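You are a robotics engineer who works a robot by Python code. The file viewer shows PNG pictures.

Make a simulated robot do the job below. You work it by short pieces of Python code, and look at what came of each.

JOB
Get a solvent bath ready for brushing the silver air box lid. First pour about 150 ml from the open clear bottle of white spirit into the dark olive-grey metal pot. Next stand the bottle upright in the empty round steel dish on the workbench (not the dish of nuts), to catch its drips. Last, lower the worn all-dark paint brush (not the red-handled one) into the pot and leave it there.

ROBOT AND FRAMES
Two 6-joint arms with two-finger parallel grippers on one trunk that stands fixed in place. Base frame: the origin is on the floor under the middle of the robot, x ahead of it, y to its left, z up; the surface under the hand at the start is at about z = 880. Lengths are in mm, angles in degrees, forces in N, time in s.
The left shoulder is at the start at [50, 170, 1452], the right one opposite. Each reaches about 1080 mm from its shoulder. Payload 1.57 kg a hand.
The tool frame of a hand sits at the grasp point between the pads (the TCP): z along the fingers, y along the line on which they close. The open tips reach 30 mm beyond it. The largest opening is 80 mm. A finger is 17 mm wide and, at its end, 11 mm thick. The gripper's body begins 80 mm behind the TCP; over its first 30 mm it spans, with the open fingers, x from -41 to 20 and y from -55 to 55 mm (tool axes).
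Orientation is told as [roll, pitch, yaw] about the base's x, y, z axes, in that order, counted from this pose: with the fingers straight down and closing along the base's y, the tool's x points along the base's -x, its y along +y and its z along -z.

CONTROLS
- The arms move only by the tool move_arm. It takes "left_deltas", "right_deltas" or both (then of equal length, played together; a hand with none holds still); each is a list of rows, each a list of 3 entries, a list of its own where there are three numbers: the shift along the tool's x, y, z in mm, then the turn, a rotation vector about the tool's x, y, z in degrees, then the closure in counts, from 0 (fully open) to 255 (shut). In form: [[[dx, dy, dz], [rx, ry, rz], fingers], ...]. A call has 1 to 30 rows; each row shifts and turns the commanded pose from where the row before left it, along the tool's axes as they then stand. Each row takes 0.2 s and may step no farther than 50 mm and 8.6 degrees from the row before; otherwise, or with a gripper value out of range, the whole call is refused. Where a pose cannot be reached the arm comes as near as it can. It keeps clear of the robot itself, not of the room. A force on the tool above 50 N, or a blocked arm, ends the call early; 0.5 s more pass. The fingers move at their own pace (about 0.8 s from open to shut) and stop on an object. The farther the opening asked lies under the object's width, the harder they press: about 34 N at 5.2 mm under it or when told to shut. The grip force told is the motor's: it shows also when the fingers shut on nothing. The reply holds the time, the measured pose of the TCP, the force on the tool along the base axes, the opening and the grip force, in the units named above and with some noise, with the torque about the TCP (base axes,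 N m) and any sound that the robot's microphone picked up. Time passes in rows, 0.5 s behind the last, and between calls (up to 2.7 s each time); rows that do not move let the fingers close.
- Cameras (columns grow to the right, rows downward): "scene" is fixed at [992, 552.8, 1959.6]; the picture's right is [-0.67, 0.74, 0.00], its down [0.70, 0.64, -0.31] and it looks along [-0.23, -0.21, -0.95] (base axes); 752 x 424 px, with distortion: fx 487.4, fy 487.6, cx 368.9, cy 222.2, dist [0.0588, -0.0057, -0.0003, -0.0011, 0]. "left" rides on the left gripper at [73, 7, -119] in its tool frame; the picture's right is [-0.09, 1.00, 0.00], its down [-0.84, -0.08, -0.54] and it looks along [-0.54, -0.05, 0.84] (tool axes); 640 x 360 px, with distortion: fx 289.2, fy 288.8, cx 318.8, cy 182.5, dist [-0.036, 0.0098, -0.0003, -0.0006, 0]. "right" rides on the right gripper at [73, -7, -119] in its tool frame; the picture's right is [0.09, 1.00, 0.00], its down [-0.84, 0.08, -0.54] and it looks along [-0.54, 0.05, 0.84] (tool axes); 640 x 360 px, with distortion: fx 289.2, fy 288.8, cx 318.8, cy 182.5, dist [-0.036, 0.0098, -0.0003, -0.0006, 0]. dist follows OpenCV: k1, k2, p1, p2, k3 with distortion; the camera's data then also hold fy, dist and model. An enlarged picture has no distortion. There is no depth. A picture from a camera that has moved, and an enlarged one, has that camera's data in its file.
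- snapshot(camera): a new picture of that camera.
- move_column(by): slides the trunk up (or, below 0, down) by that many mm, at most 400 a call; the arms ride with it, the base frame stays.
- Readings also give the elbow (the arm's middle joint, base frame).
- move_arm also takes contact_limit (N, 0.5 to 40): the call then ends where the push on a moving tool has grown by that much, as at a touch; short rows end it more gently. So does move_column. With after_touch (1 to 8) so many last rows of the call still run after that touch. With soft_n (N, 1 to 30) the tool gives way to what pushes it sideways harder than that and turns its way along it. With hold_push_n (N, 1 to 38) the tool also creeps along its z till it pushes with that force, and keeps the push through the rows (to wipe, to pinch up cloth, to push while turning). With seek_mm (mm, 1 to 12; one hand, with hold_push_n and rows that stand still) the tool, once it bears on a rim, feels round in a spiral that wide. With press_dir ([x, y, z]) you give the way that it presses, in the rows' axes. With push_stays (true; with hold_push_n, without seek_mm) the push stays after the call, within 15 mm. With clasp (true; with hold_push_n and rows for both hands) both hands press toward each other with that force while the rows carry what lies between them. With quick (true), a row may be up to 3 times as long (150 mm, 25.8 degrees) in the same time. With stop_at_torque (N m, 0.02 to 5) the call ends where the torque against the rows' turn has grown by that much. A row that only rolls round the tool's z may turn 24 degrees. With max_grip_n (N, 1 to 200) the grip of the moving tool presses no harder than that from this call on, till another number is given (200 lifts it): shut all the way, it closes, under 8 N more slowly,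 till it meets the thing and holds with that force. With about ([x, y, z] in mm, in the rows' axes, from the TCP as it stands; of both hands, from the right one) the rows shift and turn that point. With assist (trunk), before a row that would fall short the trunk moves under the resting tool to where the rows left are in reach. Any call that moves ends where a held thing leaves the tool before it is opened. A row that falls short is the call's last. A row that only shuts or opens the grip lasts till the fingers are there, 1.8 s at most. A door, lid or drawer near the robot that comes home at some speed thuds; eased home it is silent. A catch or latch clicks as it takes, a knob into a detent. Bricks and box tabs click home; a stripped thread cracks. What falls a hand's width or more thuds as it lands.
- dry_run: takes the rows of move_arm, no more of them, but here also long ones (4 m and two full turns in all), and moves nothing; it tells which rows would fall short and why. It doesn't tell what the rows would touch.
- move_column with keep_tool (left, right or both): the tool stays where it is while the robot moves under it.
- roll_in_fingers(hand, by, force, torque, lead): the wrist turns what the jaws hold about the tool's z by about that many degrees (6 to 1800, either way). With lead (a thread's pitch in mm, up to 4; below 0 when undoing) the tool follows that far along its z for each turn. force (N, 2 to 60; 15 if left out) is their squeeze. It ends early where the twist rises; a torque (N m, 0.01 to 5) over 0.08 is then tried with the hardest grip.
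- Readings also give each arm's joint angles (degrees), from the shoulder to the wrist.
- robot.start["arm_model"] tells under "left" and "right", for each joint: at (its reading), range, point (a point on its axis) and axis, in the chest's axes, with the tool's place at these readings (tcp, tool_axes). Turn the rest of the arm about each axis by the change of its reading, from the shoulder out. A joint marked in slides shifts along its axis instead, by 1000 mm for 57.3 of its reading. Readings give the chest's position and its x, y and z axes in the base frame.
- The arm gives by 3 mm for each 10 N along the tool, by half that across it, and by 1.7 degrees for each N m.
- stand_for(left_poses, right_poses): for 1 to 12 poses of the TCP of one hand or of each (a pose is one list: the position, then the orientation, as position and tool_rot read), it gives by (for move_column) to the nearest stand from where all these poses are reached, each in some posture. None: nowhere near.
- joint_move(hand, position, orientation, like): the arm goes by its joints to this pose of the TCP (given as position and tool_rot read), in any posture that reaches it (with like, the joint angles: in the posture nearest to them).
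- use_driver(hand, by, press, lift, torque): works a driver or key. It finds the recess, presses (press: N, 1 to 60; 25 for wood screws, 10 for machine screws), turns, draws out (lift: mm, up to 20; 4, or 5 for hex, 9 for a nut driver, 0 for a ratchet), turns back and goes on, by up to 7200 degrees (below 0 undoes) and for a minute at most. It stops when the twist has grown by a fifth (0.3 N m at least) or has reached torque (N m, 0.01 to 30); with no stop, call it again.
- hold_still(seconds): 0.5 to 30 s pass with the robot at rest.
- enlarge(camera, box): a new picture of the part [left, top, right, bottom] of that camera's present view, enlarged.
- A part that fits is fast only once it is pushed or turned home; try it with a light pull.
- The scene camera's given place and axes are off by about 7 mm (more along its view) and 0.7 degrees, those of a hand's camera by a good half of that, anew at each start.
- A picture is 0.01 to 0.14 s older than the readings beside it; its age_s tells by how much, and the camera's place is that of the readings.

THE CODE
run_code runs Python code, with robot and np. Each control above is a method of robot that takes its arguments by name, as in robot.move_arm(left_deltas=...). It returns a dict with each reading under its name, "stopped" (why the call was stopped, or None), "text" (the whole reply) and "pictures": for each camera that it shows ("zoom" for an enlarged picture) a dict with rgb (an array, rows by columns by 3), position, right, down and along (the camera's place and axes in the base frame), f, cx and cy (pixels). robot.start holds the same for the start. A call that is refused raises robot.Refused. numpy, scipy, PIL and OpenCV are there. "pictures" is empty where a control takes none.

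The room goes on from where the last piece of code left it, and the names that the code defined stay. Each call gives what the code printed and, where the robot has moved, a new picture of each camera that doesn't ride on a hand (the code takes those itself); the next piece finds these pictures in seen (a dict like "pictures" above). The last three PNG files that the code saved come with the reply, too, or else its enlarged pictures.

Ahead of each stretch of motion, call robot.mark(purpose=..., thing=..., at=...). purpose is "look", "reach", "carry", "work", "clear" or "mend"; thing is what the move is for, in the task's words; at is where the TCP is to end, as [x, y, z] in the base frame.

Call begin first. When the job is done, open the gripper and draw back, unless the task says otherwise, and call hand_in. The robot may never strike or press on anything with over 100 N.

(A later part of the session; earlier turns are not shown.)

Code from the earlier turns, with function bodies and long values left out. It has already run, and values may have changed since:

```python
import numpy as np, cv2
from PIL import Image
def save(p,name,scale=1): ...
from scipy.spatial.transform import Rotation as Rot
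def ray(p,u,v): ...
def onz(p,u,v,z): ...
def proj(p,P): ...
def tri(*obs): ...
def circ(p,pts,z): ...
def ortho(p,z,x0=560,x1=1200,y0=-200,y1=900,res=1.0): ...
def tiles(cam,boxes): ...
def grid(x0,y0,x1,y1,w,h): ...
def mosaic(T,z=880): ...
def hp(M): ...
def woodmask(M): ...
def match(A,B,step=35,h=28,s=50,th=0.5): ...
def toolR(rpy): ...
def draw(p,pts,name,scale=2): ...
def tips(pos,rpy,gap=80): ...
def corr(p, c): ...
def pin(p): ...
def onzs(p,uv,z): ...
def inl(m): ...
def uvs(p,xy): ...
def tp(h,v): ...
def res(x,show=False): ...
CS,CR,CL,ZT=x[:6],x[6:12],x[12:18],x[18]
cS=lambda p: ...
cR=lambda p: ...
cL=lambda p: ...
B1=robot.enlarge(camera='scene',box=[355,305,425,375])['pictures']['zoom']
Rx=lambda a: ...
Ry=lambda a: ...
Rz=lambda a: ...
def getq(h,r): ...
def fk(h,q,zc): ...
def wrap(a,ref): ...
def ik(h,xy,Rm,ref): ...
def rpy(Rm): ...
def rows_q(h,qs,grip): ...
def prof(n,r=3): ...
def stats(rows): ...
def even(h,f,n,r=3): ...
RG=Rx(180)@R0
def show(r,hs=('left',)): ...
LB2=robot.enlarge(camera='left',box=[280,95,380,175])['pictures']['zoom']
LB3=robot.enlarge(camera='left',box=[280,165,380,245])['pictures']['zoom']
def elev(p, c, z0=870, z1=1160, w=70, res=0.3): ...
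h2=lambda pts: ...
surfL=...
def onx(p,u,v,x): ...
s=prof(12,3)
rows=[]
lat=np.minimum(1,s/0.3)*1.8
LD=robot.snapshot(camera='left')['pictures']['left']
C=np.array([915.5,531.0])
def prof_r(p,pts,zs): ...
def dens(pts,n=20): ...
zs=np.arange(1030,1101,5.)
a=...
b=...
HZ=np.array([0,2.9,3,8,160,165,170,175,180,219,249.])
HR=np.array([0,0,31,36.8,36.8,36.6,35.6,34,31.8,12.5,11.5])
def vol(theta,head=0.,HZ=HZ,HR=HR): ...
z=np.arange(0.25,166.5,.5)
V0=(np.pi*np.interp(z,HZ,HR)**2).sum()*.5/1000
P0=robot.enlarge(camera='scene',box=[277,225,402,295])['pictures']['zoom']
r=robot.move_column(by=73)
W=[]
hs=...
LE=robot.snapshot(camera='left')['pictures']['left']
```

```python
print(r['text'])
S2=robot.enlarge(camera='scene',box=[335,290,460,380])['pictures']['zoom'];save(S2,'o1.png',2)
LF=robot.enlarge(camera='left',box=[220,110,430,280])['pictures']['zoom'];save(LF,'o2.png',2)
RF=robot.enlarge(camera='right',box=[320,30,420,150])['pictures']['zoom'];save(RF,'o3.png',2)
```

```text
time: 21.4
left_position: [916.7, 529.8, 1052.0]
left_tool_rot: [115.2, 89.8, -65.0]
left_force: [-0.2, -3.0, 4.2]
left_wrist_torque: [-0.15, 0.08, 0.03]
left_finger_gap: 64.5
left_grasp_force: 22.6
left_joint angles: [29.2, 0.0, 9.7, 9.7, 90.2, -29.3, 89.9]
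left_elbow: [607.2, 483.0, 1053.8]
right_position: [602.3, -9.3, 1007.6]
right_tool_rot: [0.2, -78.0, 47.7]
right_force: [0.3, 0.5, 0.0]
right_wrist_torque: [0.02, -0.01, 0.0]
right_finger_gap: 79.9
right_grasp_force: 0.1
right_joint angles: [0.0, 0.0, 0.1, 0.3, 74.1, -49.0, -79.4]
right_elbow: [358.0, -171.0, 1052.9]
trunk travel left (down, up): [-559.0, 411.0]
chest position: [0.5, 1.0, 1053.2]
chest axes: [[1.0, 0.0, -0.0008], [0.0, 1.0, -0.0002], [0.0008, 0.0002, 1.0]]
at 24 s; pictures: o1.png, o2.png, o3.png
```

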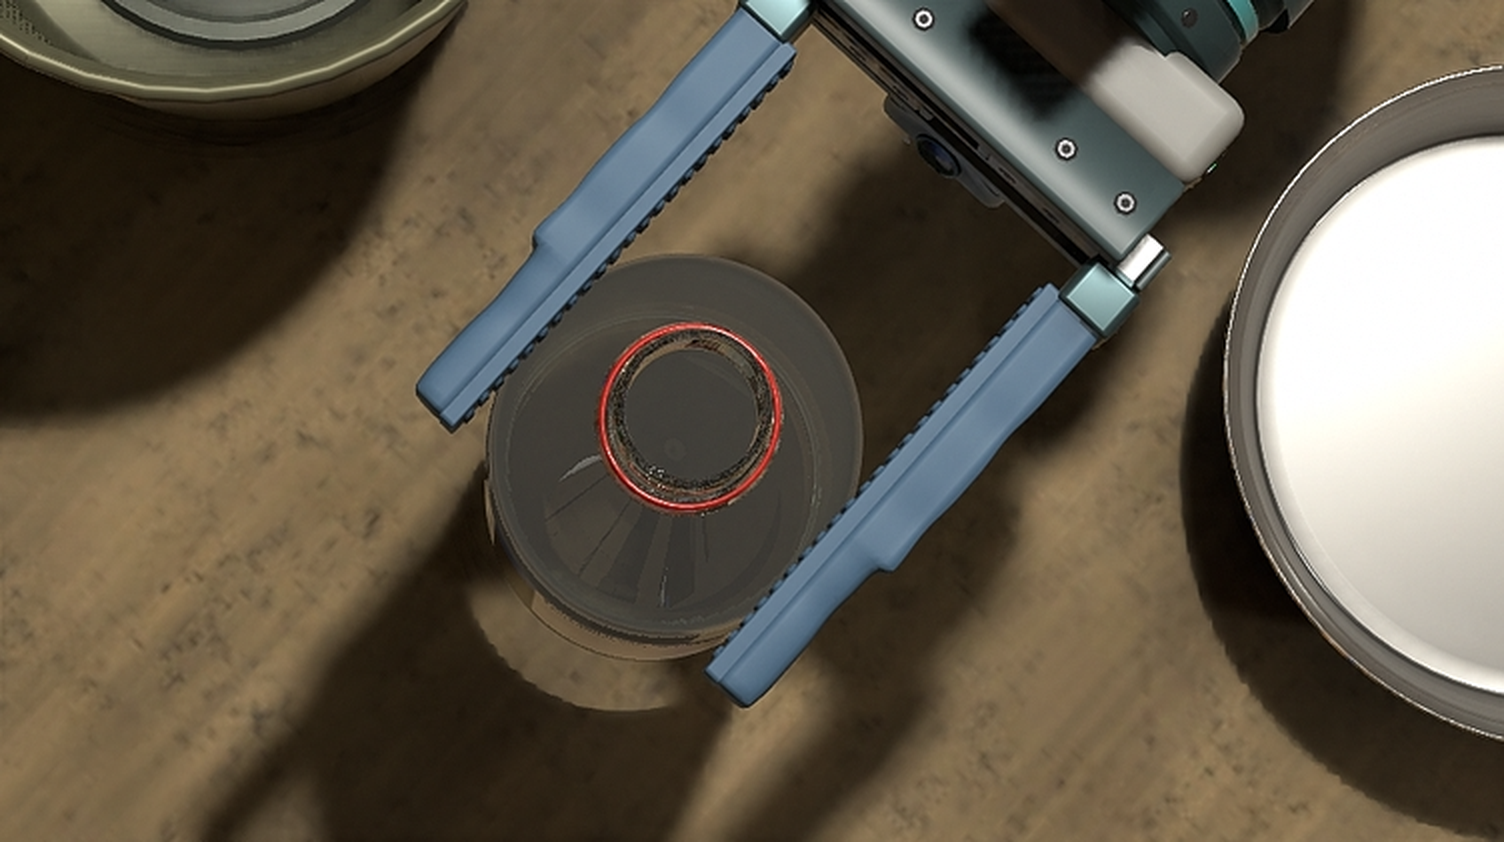

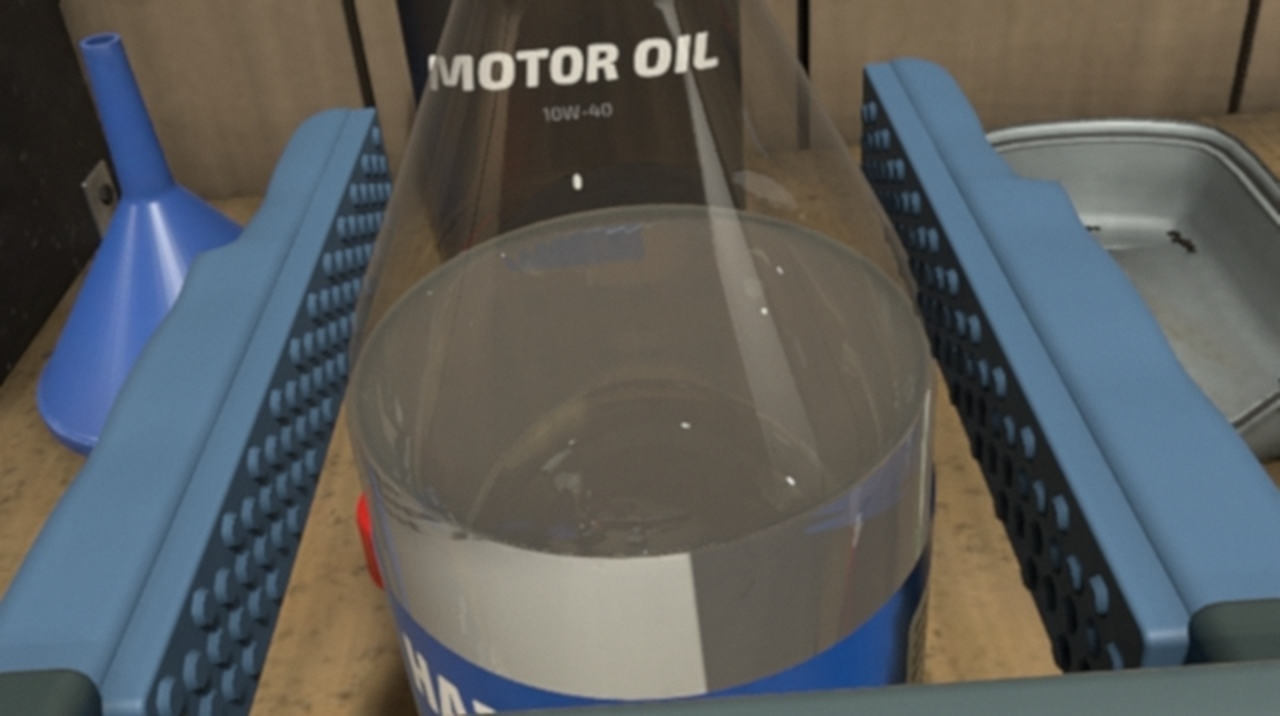

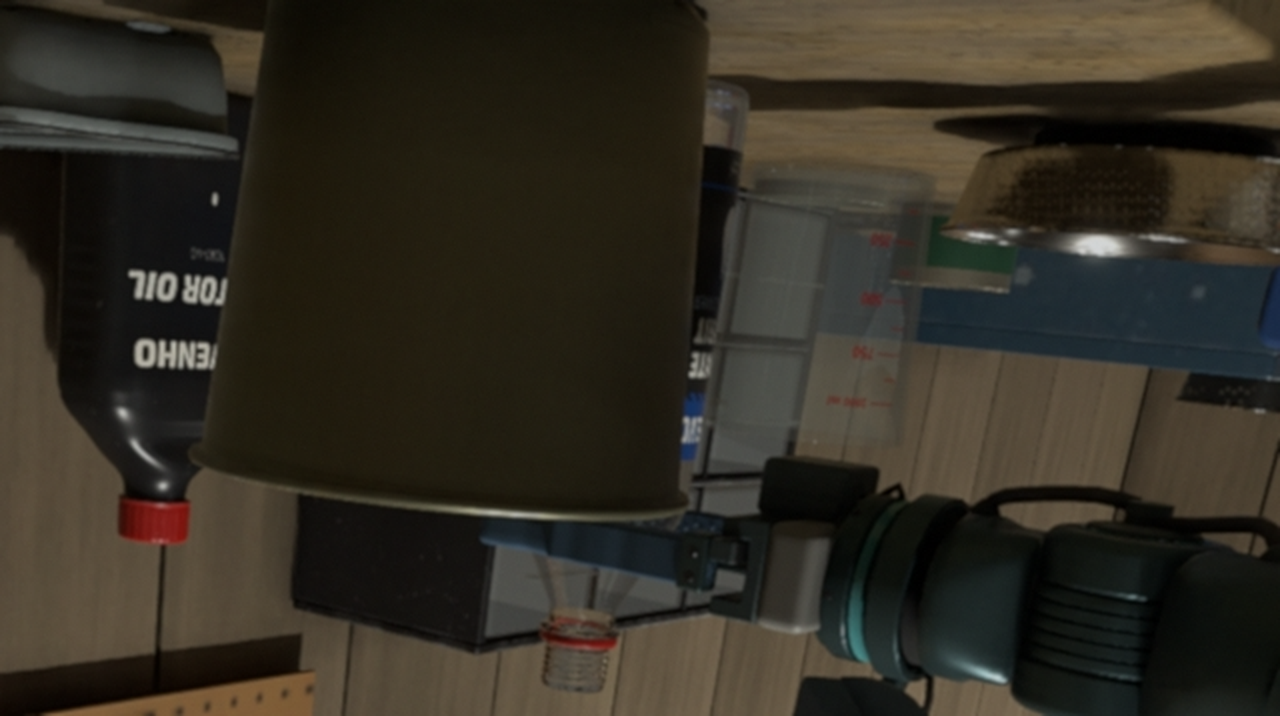

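```python
sf=h2([(352,405),(375,470),(440,520),(530,550),(620,558),(740,545),(840,500),(905,430),(928,360),(900,290),(830,240),(740,211),(640,204),(530,222),(430,270),(370,340)])
def ell(p,pts,z):
    P=np.array([onz(p,u,v,z)[:2] for u,v in pts],np.float32);(cx,cy),(a,b),an=cv2.fitEllipse(P);return np.round([cx,cy,a/2,b/2,an],1)
for z in (1040,1042,1043.5,1045,1047,1050): print(z,ell(cL(LF),sf,z))
print('before',ell(cL(LB3),surfL,1043.5))
lab=h2([(390,592),(430,640),(520,683),(630,699),(750,684),(850,635),(922,555)])
for z in (1024,1026,1028):print(z,circ(cL(LF),lab,z))
print('ring',circ(cS(S2),h2([(600,417),(692,323),(783,415),(690,511)]),1106))
print('ringL',circ(cL(LE),h2([(543,142),(570,150),(620,147),(680,137),(705,123)]),1106))
S1=np.array(Image.open('o1.png'))
Bref=cv2.resize(B1['rgb'],None,fx=1,fy=1)
B1n=robot.enlarge(camera='scene',box=[355,305,425,375])['pictures']['zoom']
Image.fromarray(np.hstack([B1['rgb'][40:390,210:550],B1n['rgb'][40:390,210:550]])).resize((1496,770),Image.LANCZOS).save('o1.png')
```

```text
1040 [923.7 528.3  35.8  38.   96.6]
1042 [920.8 528.2  34.9  37.1  96.6]
1043.5 [918.6 528.2  34.3  36.5  96.6]
1045 [916.4 528.1  33.7  35.8  96.6]
1047 [913.5 528.   32.9  34.9  96.6]
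1050 [909.1 527.9  31.6  33.6  96.6]
before [915.7 530.9  36.3  36.6  29.7]
1024 (array([917.6, 528. ]), np.float64(36.2), np.float64(0.12))
1026 (array([915.3, 527.9]), np.float64(35.5), np.float64(0.11))
1028 (array([913. , 527.8]), np.float64(34.8), np.float64(0.11))
ring (array([917. , 531.7]), np.float64(16.8), np.float64(0.04))
ringL (array([913.4, 528.5]), np.float64(15.5), np.float64(0.43))
at 24 s; pictures: o1.png
```

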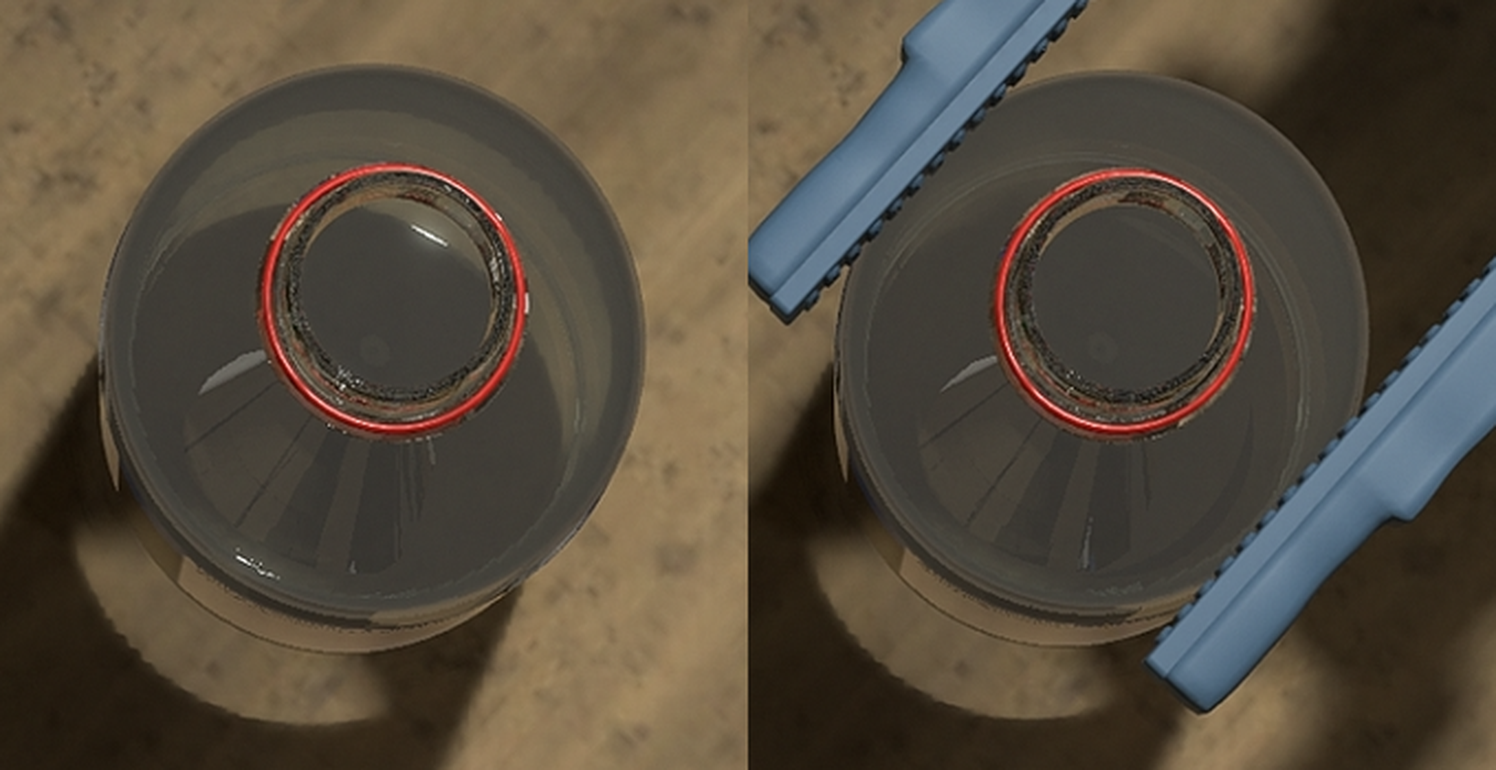

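```python
robot.mark(purpose='mend',thing='bottle of white spirit',at=[916,530,977])
r=robot.move_arm(left_deltas=[[[0,0,0],[0,0,0],0]]);show(r)
LG=robot.enlarge(camera='left',box=[220,110,430,280])['pictures']['zoom'];save(LG,'o2.png',2)
B1n=robot.enlarge(camera='scene',box=[355,305,425,375])['pictures']['zoom']
Image.fromarray(np.hstack([B1['rgb'][40:390,210:550],B1n['rgb'][40:390,210:550]])).resize((1496,770),Image.LANCZOS).save('o1.png')
```

```text
t 25.2 stopped None chest [1.0, 1.4, 1053.1]
left [916.4, 530.6, 1051.8] [96.2, 89.9, -83.9] F [1.1, -0.1, -0.1] T [0.01, 0.01, -0.02] gap 80.2 0.1 [29.2, 0.0, 9.7, 9.7, 90.2, -29.3, 90.0]
at 25 s; pictures: scene, o2.png, o1.png
```

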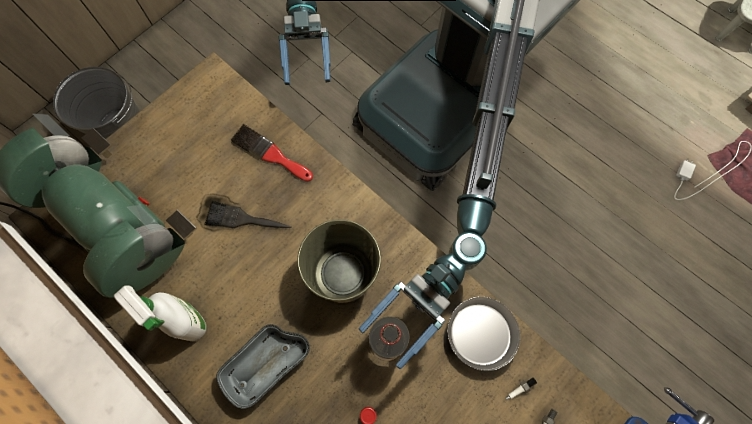

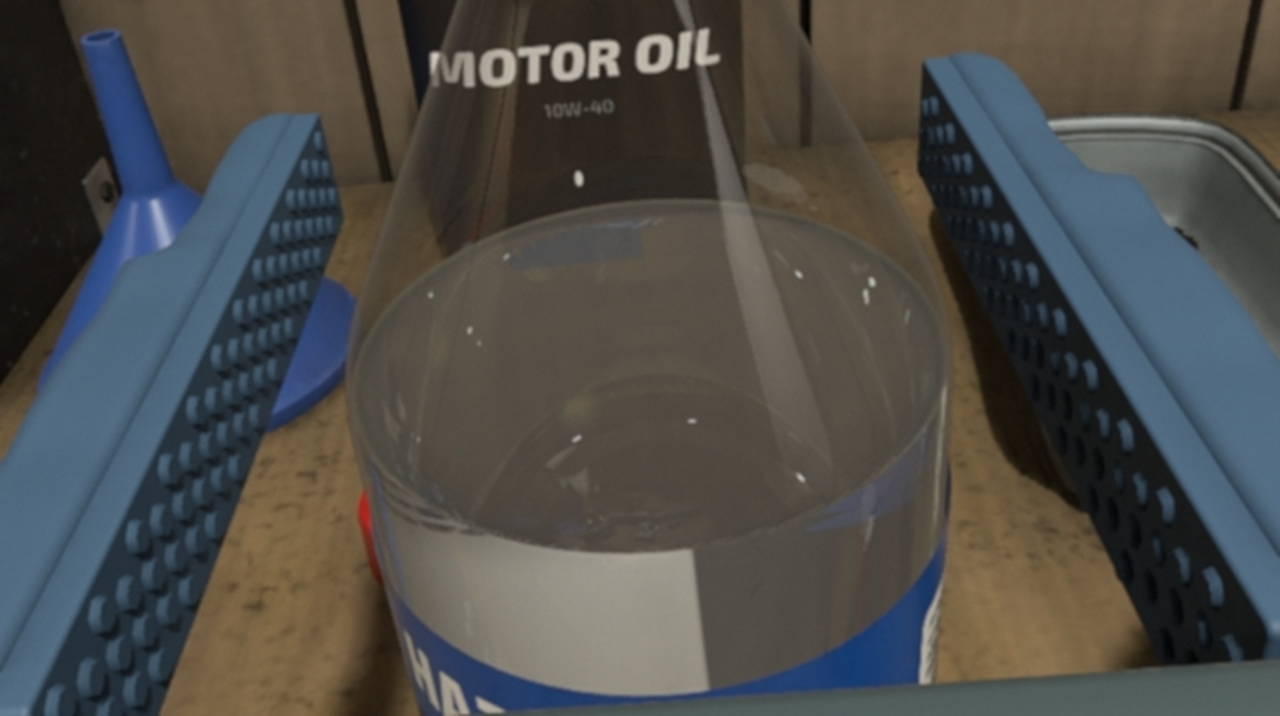

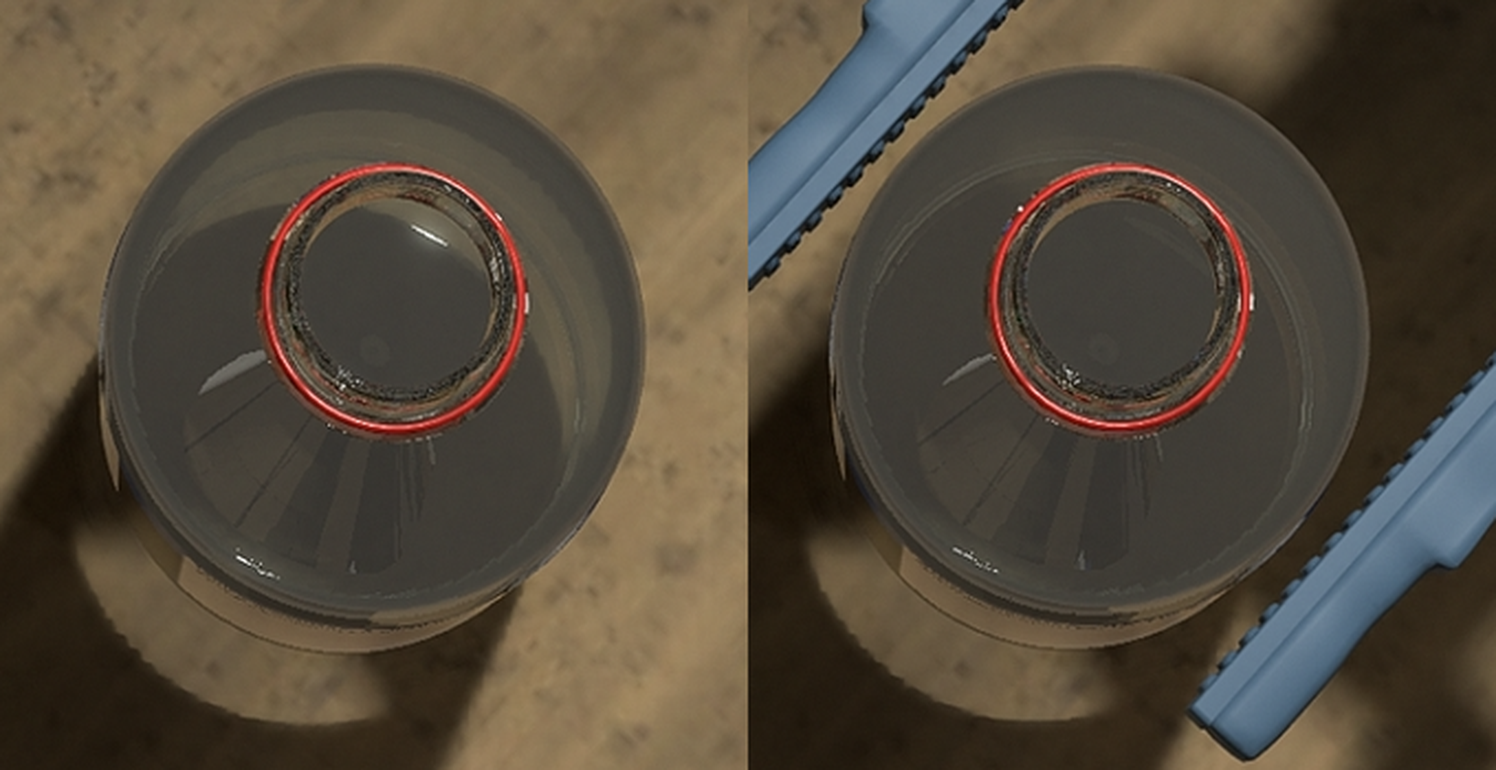

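```python
LH=robot.enlarge(camera='left',box=[220,110,430,280])['pictures']['zoom'];save(LH,'o2.png',2)
sf2=h2([(352,400),(378,468),(440,515),(530,545),(620,552),(750,540),(850,497),(920,425),(945,355),(915,285),(840,235),(745,206),(650,199),(535,217),(435,266),(372,335)])
for z in (1042,1043.5,1045): print(z,ell(cL(LG),sf2,z))
print(np.abs(LH['rgb'].astype(int)-LG['rgb']).mean())
p=cL(LH)
for u,v in h2([(319,114),(342,215),(922,61),(919,172)]): print(onx(p,u,v,946.4))
B1n=robot.enlarge(camera='scene',box=[355,305,425,375])['pictures']['zoom']
a=B1['rgb'][40:390,210:550].astype(float).mean(2);b=B1n['rgb'][40:390,200:540].astype(float).mean(2)
Image.fromarray(np.clip(np.dstack([a,b,b])*1.8,0,255).astype(np.uint8)).resize((1020,1050),Image.LANCZOS).save('o1.png')
```

```text
1042 [921.5 528.6  35.8  37.2  99.5]
1043.5 [919.4 528.5  35.1  36.5  99.5]
1045 [917.2 528.5  34.5  35.9  99.5]
10.734463745344506
[ 946.4   568.92 1065.19]
[ 946.4   569.06 1049.99]
[ 946.4   489.67 1065.31]
[ 946.4   489.27 1049.23]
at 25 s; pictures: o2.png, o1.png
```

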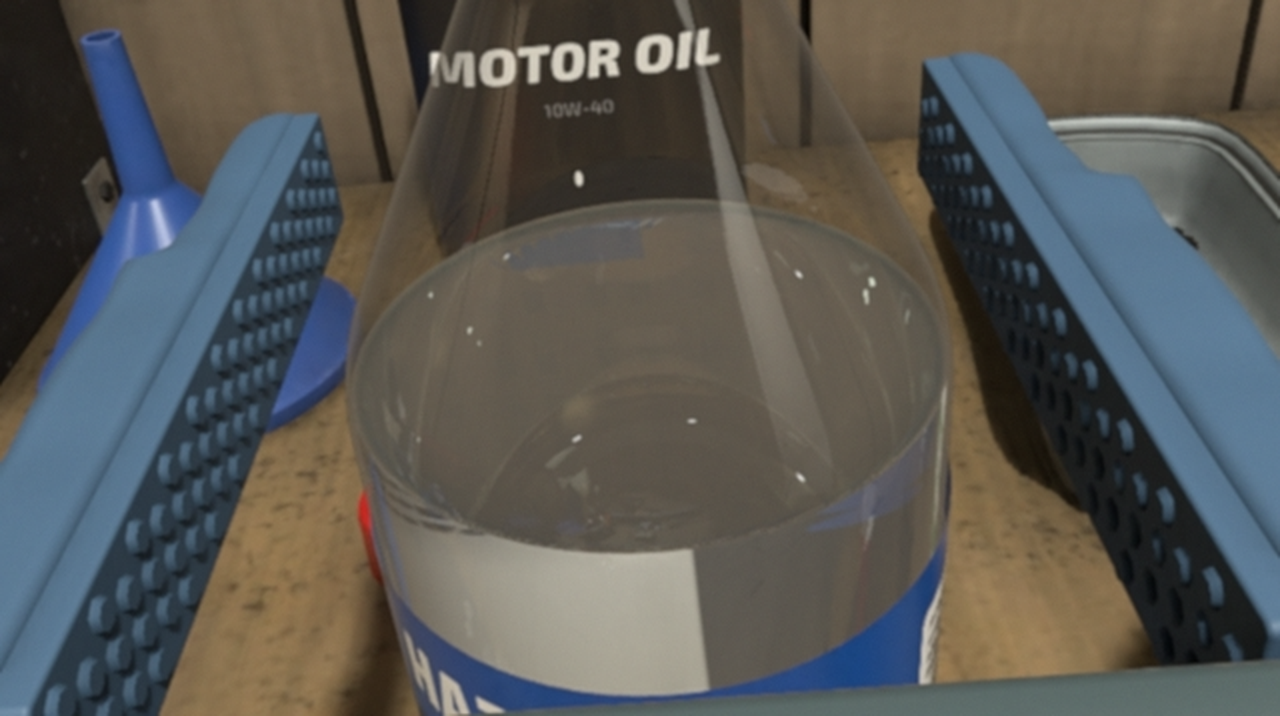

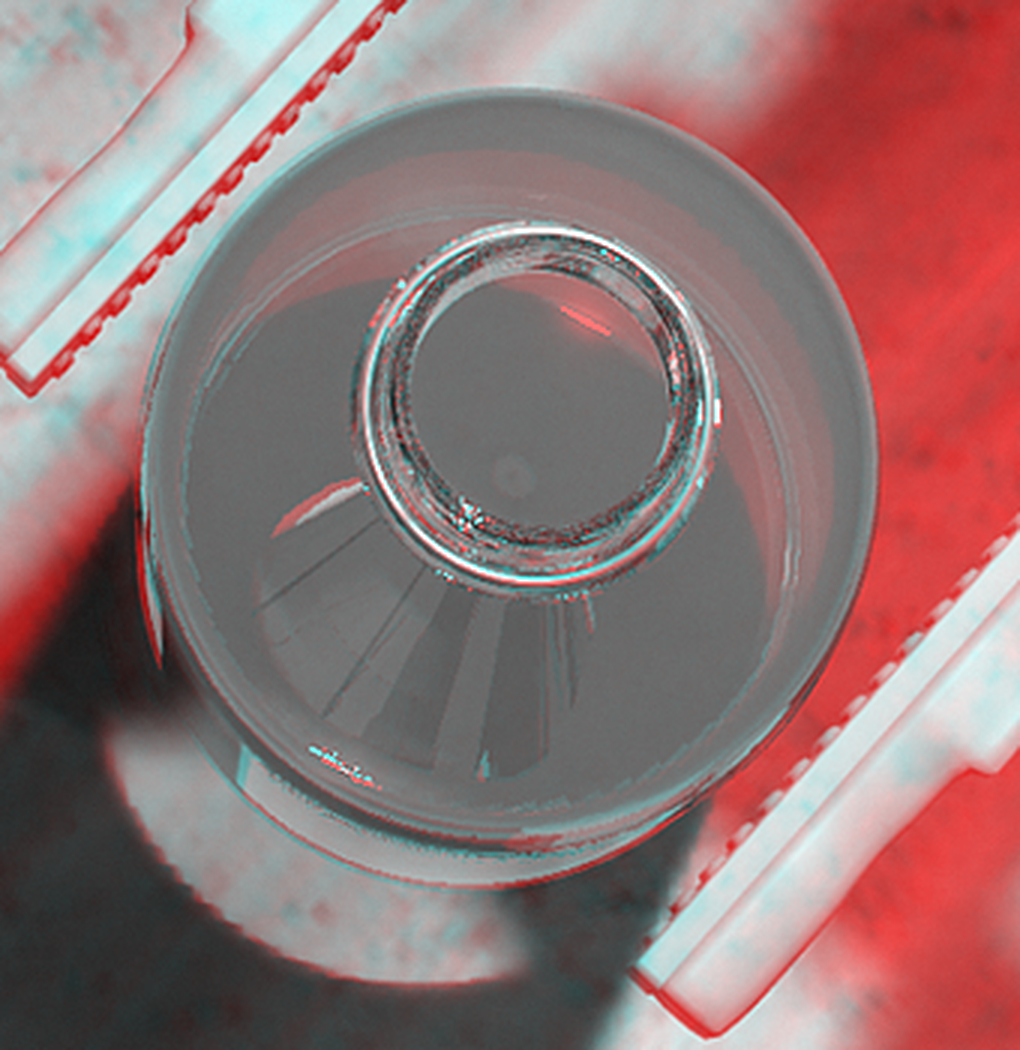

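```python
r=robot.move_column(by=-80);show(r)
r=robot.move_arm(left_deltas=[[[0,0,0],[0,0,0],255]],max_grip_n=16);show(r)
for i in range(2):
    hs=robot.hold_still(seconds=0.6);print(hs['time'],hs['left_mean force'],hs['left_finger_gap'],hs['left_grasp_force'])
r=robot.move_column(by=6);show(r)
for i in range(3):
    hs=robot.hold_still(seconds=0.5);print(hs['time'],hs['left_mean force'],hs['left_finger_gap'],hs['left_grasp_force'],hs['left_position'])
LI=robot.snapshot(camera='left')['pictures']['left'];save(LI,'L.png',2)
```

```text
t 26.7 stopped None chest [1.3, 0.8, 973.6]
left [916.1, 531.8, 971.6] [78.9, 89.9, -101.3] F [0.0, 0.0, 0.4] T [0.01, -0.01, -0.03] gap 80.2 0.0 [29.2, 0.0, 9.7, 9.7, 90.1, -29.3, 90.0]
t 28.0 stopped None chest [1.3, 0.6, 973.5]
left [917.0, 530.1, 972.5] [76.2, 89.7, -104.2] F [0.9, -1.7, -0.1] T [-0.07, -0.01, 0.03] gap 70.3 14.3 [29.2, 0.0, 9.7, 9.7, 90.0, -29.4, 90.3]
28.6 [1.15, -1.63, 0.24] 69.9 14.2
29.2 [0.97, -1.44, 0.25] 69.9 14.3
t 30.1 stopped None chest [0.9, 2.2, 979.5]
left [916.4, 531.4, 978.4] [118.4, 89.7, -61.9] F [0.1, 0.0, -6.3] T [-0.03, 0.03, 0.04] gap 69.9 14.5 [29.2, 0.0, 9.7, 9.7, 90.5, -29.4, 89.8]
30.6 [-0.08, -0.07, -5.28] 69.9 14.0 [916.1, 530.9, 978.2]
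31.1 [0.18, -0.09, -5.56] 69.9 14.2 [916.4, 530.7, 978.4]
31.6 [-0.44, 0.08, -5.32] 69.9 14.3 [916.3, 530.7, 978.4]
at 32 s; pictures: scene, L.png
```

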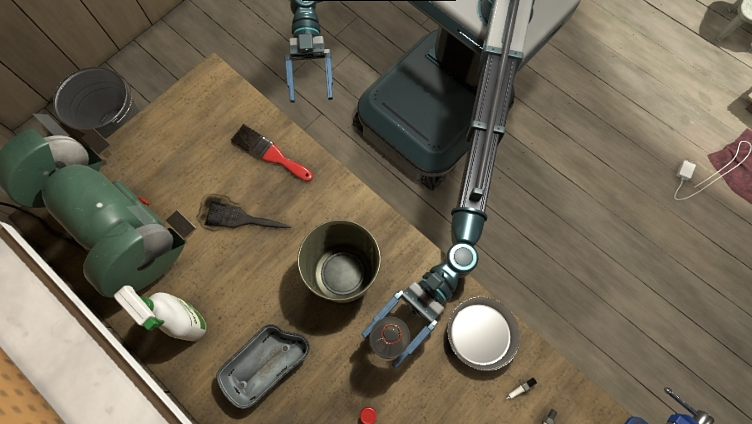

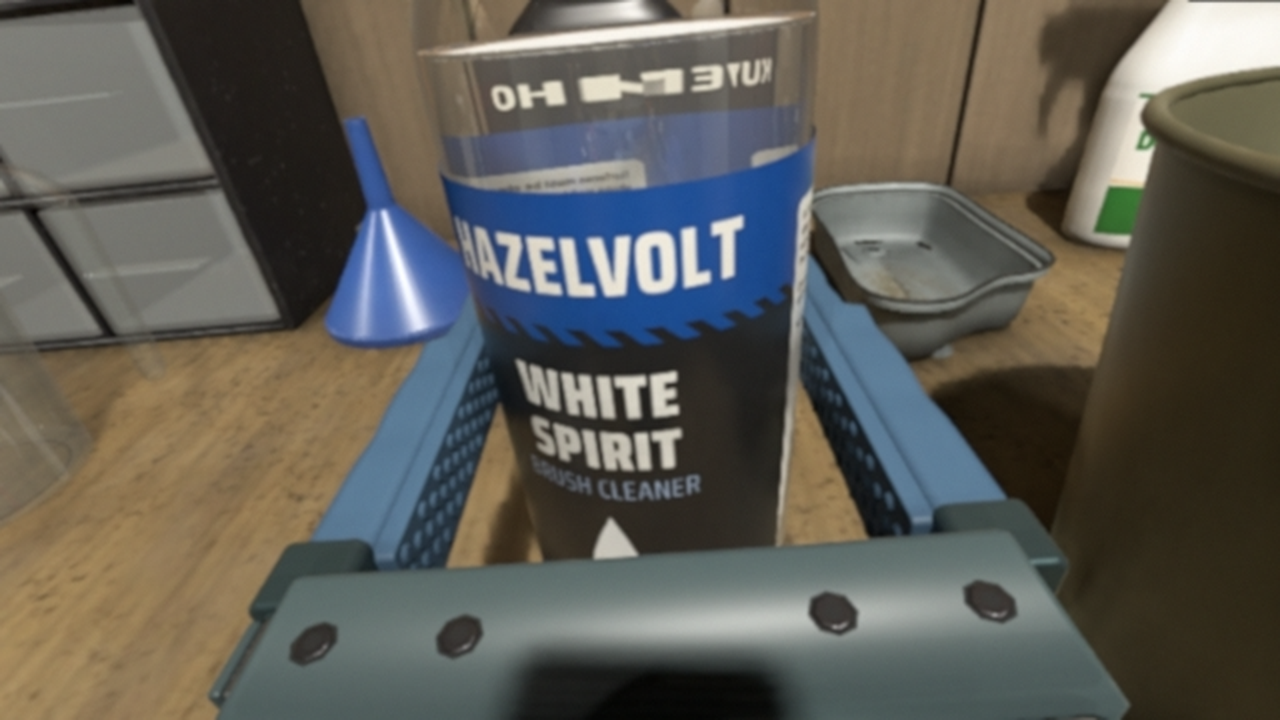

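```python
def label_shift(a,b):
    A=cv2.cvtColor(a['rgb'],cv2.COLOR_RGB2GRAY).astype(np.float32);B=cv2.cvtColor(b['rgb'],cv2.COLOR_RGB2GRAY).astype(np.float32)
    out=[]
    for (y0,y1,x0,x1) in ((105,160,250,370),(180,250,265,350)):
        m=25;res_=cv2.matchTemplate(B[y0-m:y1+m,x0-m:x1+m],A[y0:y1,x0:x1],cv2.TM_CCOEFF_NORMED);_,mx,_,(x,y)=cv2.minMaxLoc(res_)
        dx=dy=0
        if 0<x<2*m and 0<y<2*m:
            dx=0.5*(res_[y,x-1]-res_[y,x+1])/(res_[y,x-1]-2*mx+res_[y,x+1]);dy=0.5*(res_[y-1,x]-res_[y+1,x])/(res_[y-1,x]-2*mx+res_[y+1,x])
        out.append((round(float(x-m+dx),1),round(float(y-m+dy),1),round(mx,2)))
    return out
snapL=lambda:robot.snapshot(camera='left')['pictures']['left']
print(label_shift(LI,snapL()))
robot.mark(purpose='carry',thing='bottle of white spirit',at=[871,537,1052])
r=robot.move_column(by=74,contact_limit=15);show(r)
print(label_shift(LI,snapL()))
hs=robot.hold_still(seconds=1.5);print(hs['time'],hs['left_mean force'],hs['left_finger_gap'],hs['left_grasp_force'],hs['left_wrist_torque'])
LJ=snapL();print(label_shift(LI,LJ));save(LJ,'L.png',2)
```

```text
[(0.0, 0.0, 1.0), (0.0, -0.0, 1.0)]
t 37.0 stopped None chest [1.5, 1.0, 1055.0]
left [916.3, 531.8, 1052.0] [85.2, 89.7, -95.2] F [0.2, 0.2, -5.1] T [-0.01, 0.01, 0.02] gap 69.9 14.1 [29.2, 0.0, 9.7, 9.7, 90.1, -29.4, 90.1]
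[(-0.0, 0.0, 1.0), (0.0, 0.0, 1.0)]
38.5 [0.16, 0.14, -5.26] 69.9 14.0 [0.01, -0.02, 0.02]
[(-0.0, 0.0, 1.0), (-0.0, 0.0, 1.0)]
at 38 s; pictures: scene, L.png
```

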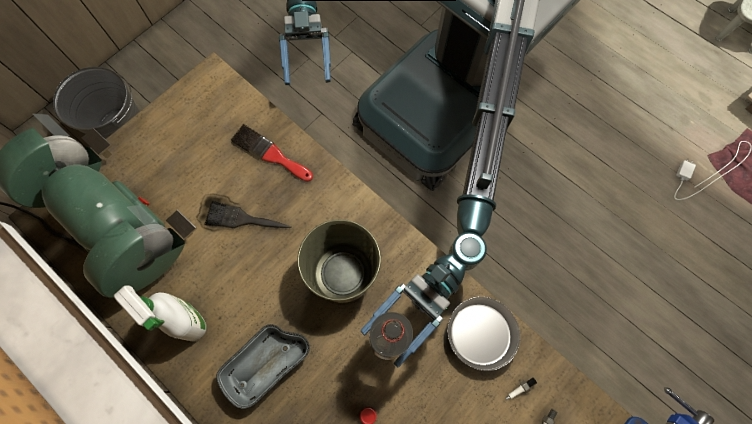

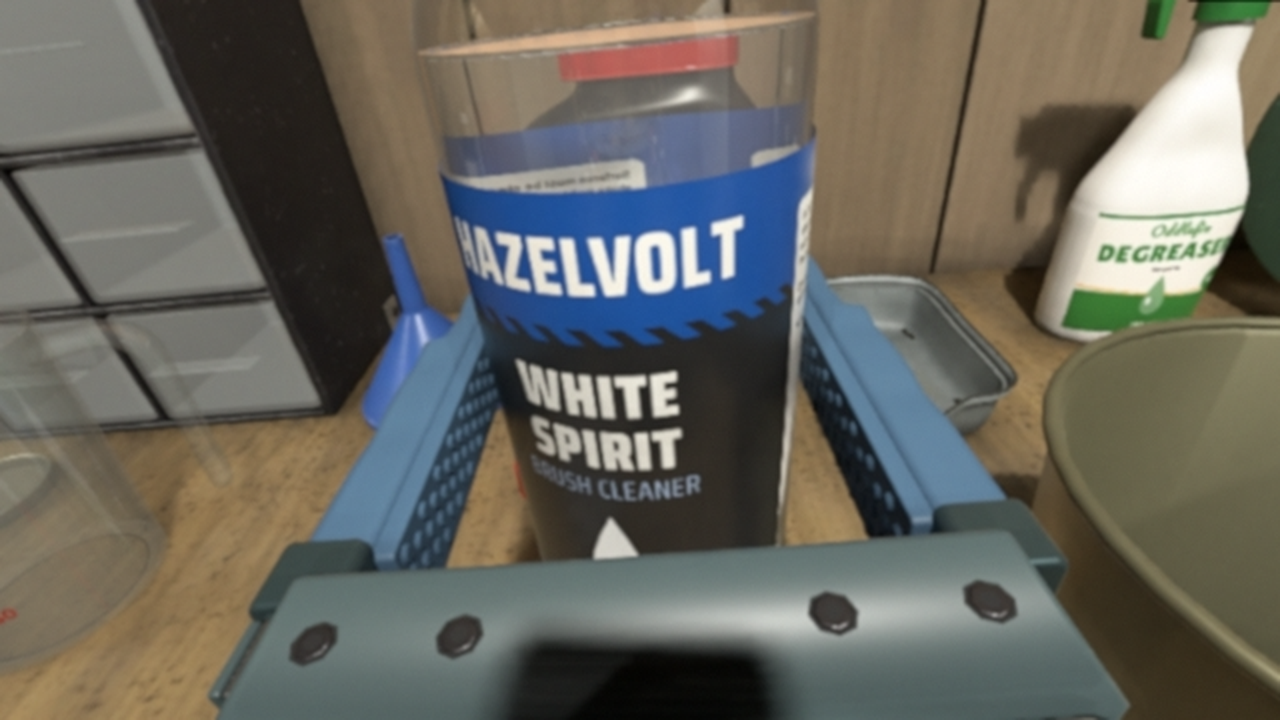

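```python
def rows_p(poses,grip):
    out=[];g=np.broadcast_to(grip,len(poses)-1)
    for k in range(len(poses)-1):
        (p0,A),(p1,B)=poses[k],poses[k+1]
        out.append([[round(float(v),3) for v in A.T@(np.array(p1)-p0)],[round(float(v),4) for v in Rot.from_matrix(A.T@B).as_rotvec(degrees=True)],int(g[k])])
    return out
sm=lambda t:(lambda u:u*u*(3-2*u))(np.clip(t,0,1))
n=20;pa=np.array([916.3,531.3,1052.]);pb=np.array([871.,535,1052])
poses=[(pa+(pb-pa)*sm(k/n/0.65),Rx(68*sm(k/n))@RG) for k in range(n+1)]
rows=rows_p(poses,255);print(stats(rows))
print(robot.dry_run(left_deltas=rows+[[[0,0,0],[0,0,18],255]])['text'])
robot.mark(purpose='work',thing='pour white spirit from the bottle into the pot',at=[871,535,1052])
r=robot.move_arm(left_deltas=rows);show(r)
def tilt(r):
    a=toolR(r['left_tool_rot'])[:,0];return round(float(np.degrees(np.arccos(a[2]))),2)
print('tilt',tilt(r),label_shift(LI,snapL()))
W0=[]
for i in range(3):
    hs=robot.hold_still(seconds=1.5);W0.append(hs['left_mean force'][2]);print(hs['time'],hs['left_mean force'],hs['left_finger_gap'],hs['left_grasp_force'],hs['left_wrist_torque'],tilt(hs))
save(snapL(),'L.png',2)
def zS(box=(280,215,440,345)): return robot.enlarge(camera='scene',box=list(box))['pictures']['zoom']
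def zR(box=(310,90,420,160)):
    return robot.enlarge(camera='right',box=list(box))['pictures']['zoom']
SP=zS();save(SP,'o1.png',2);RP=zR();Image.fromarray(RP['rgb'][::-1,::-1]).resize((1280,716),Image.LANCZOS).save('o2.png')
```

```text
(20, np.float64(5.2), np.float64(5.08))
every row is in reach
t 42.6 stopped None chest [1.5, 1.0, 1054.8]
left [872.6, 534.5, 1053.3] [-90.1, 22.6, 89.9] F [-0.1, 0.5, -5.6] T [-0.02, 0.0, 0.01] gap 70.4 14.8 [31.2, 0.0, 8.7, 8.7, 90.4, -31.4, 22.0]
tilt 67.4 [(-0.1, 0.0, 0.87), (-0.0, -0.1, 0.93)]
44.1 [0.03, 0.0, -5.46] 70.4 14.6 [-0.03, 0.0, 0.01] 67.6
45.6 [-0.16, 0.11, -5.36] 70.4 15.3 [-0.06, -0.04, 0.02] 67.6
47.1 [0.0, -0.07, -5.25] 70.4 15.0 [-0.03, 0.01, -0.02] 67.6
at 47 s; pictures: scene, L.png, o1.png, o2.png
```

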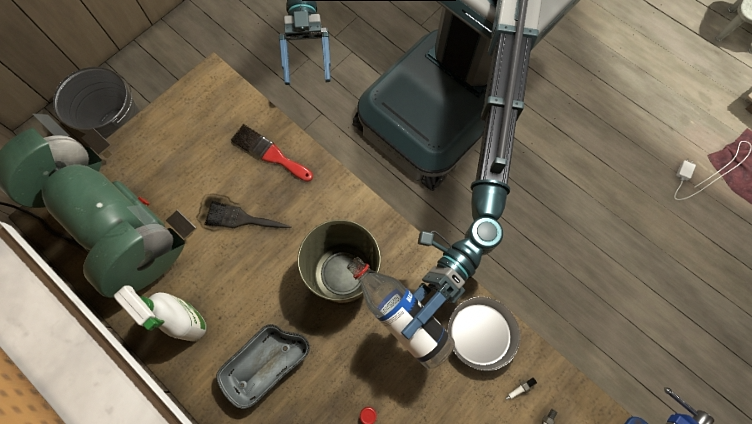

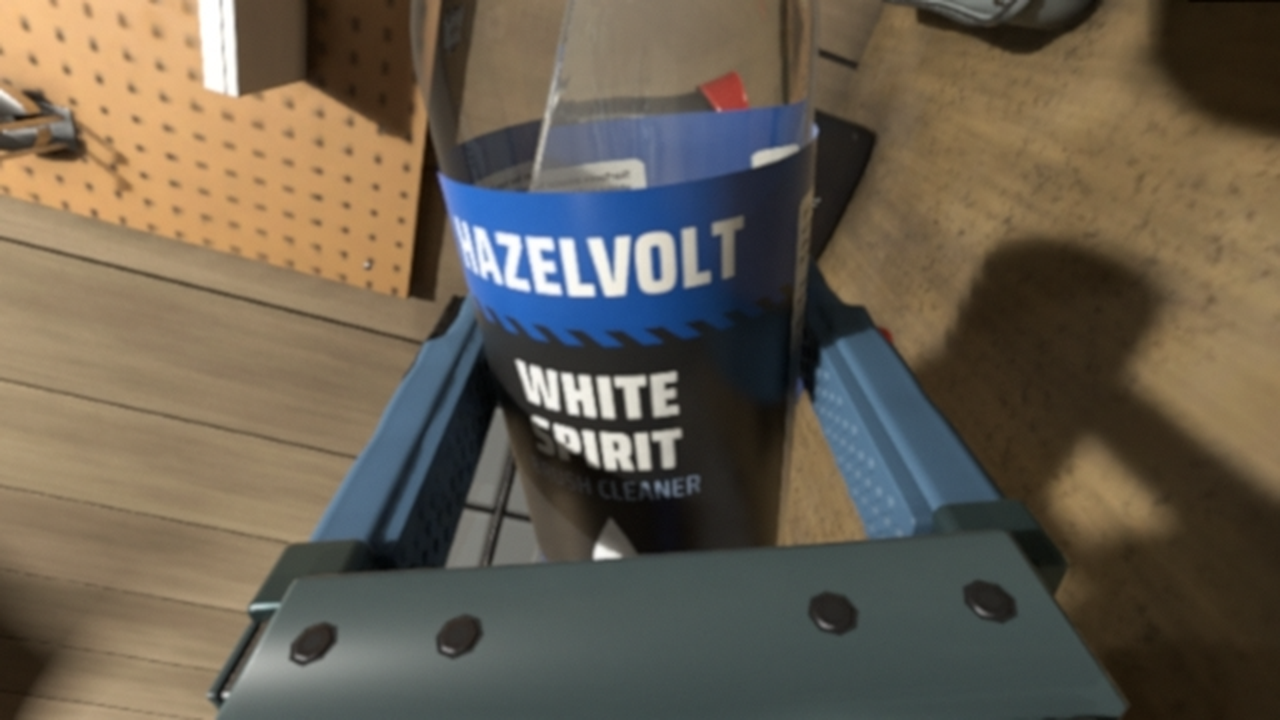

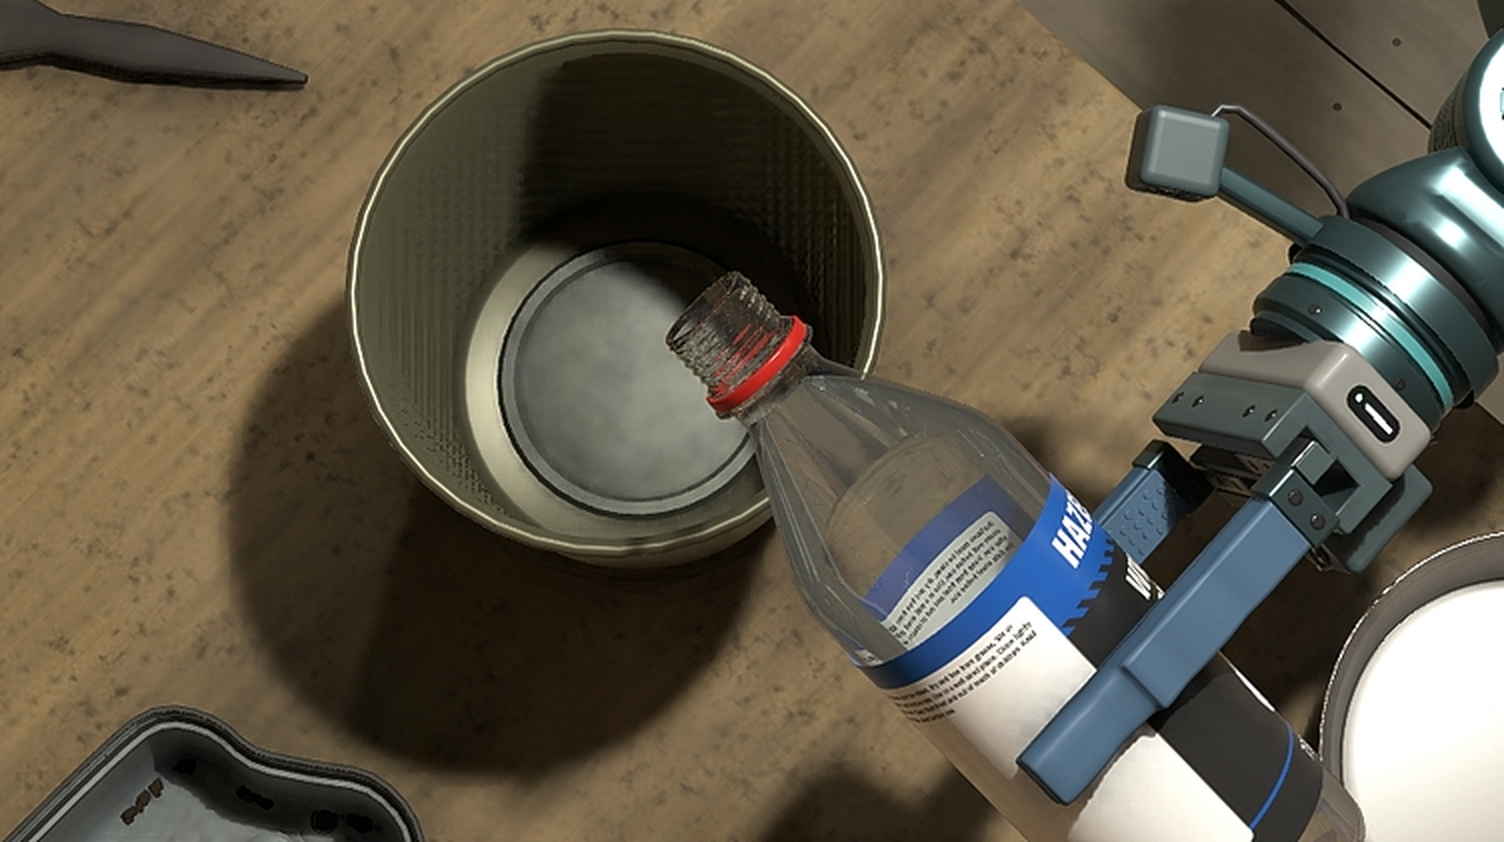

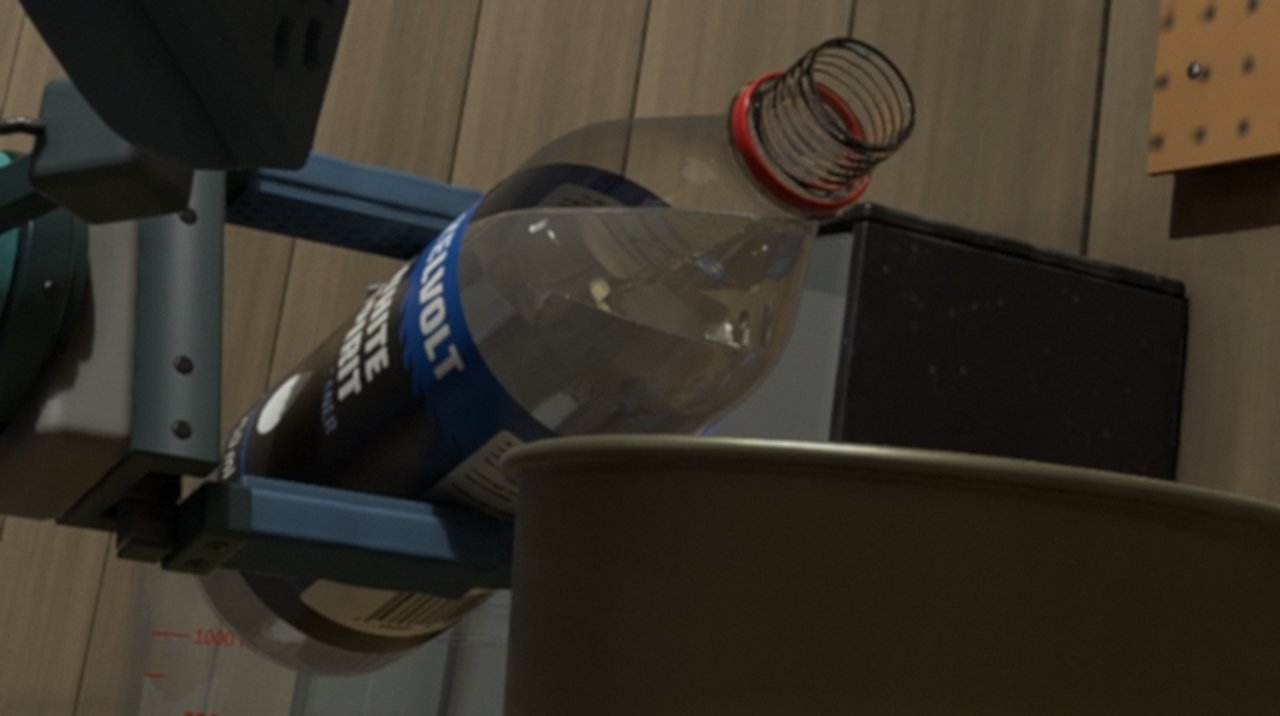

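```python
def unflip(p,pts):
    h,w=p['rgb'].shape[:2];return [(w-1-(u/2-.25),h-1-(v/2-.25)) for u,v in pts]
RPc=cR(RP)
ringc=tri((cS(SP),760/2,368/2),(RPc,*unflip(RP,[(800,142)])[0]));mouthc=tri((cS(SP),703/2,308/2),(RPc,*unflip(RP,[(862,95)])[0]))
print('ring',ringc,'mouth',mouthc)
Rm=toolR(hs['left_tool_rot']);T=np.array(hs['left_position']);print('pred',T+Rm[:,0]*133.5,T+Rm[:,0]*154)
OZ=np.array([0,5,160,165,170,175,180,214,249.]);OR=np.array([33,37.4,37.2,36.9,35.9,34.1,31.7,14.3,14.])
def hit(p,u,v,mouth,ax):
    o,d=ray(p,u,v);t=np.arange(20,900,.1);P=o+np.outer(t,d);s=(P-mouth)@ax+249
    rr=np.linalg.norm(P-mouth-np.outer(s-249,ax),axis=1);k=np.where((rr<np.interp(s,OZ,OR))&(s>0)&(s<249))[0]
    return (P[k[0]].round(1),round(s[k[0]])) if len(k) else None
ax=Rm[:,0];mouth=ringc[0]+ax*20
for u,v in unflip(RP,[(500,213),(560,208),(620,207),(680,209),(740,214)]): print(hit(RPc,u,v,mouth,ax))
lipz=mouth[2]-11.5*np.sin(np.radians(67.6));print('lipz',lipz)
for hd in range(-30,0,2): print(hd,round(vol(67.6,hd)),end='; ')
```

```text
ring (array([ 870.9,  418.8, 1099.8]), [0.7, 0.7]) mouth (array([ 870.4,  396.8, 1107.3]), [0.7, 0.7])
pred [ 872.27  410.97 1104.17] [ 872.2   392.02 1111.98]
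(array([ 835.4,  483.5, 1083.4]), 163)
(array([ 839.8,  464.7, 1083.6]), 181)
(array([ 846.5,  450.4, 1083.8]), 194)
(array([ 854. ,  437.8, 1083.6]), 205)
(array([ 863. ,  427.8, 1083.3]), 214)
lipz 1096.7891281404638
-30 570; -28 588; -26 605; -24 622; -22 639; -20 654; -18 670; -16 684; -14 698; -12 711; -10 724; -8 736; -6 748; -4 759; -2 769;
at 47 s; pictures: none, as the robot has not moved
```

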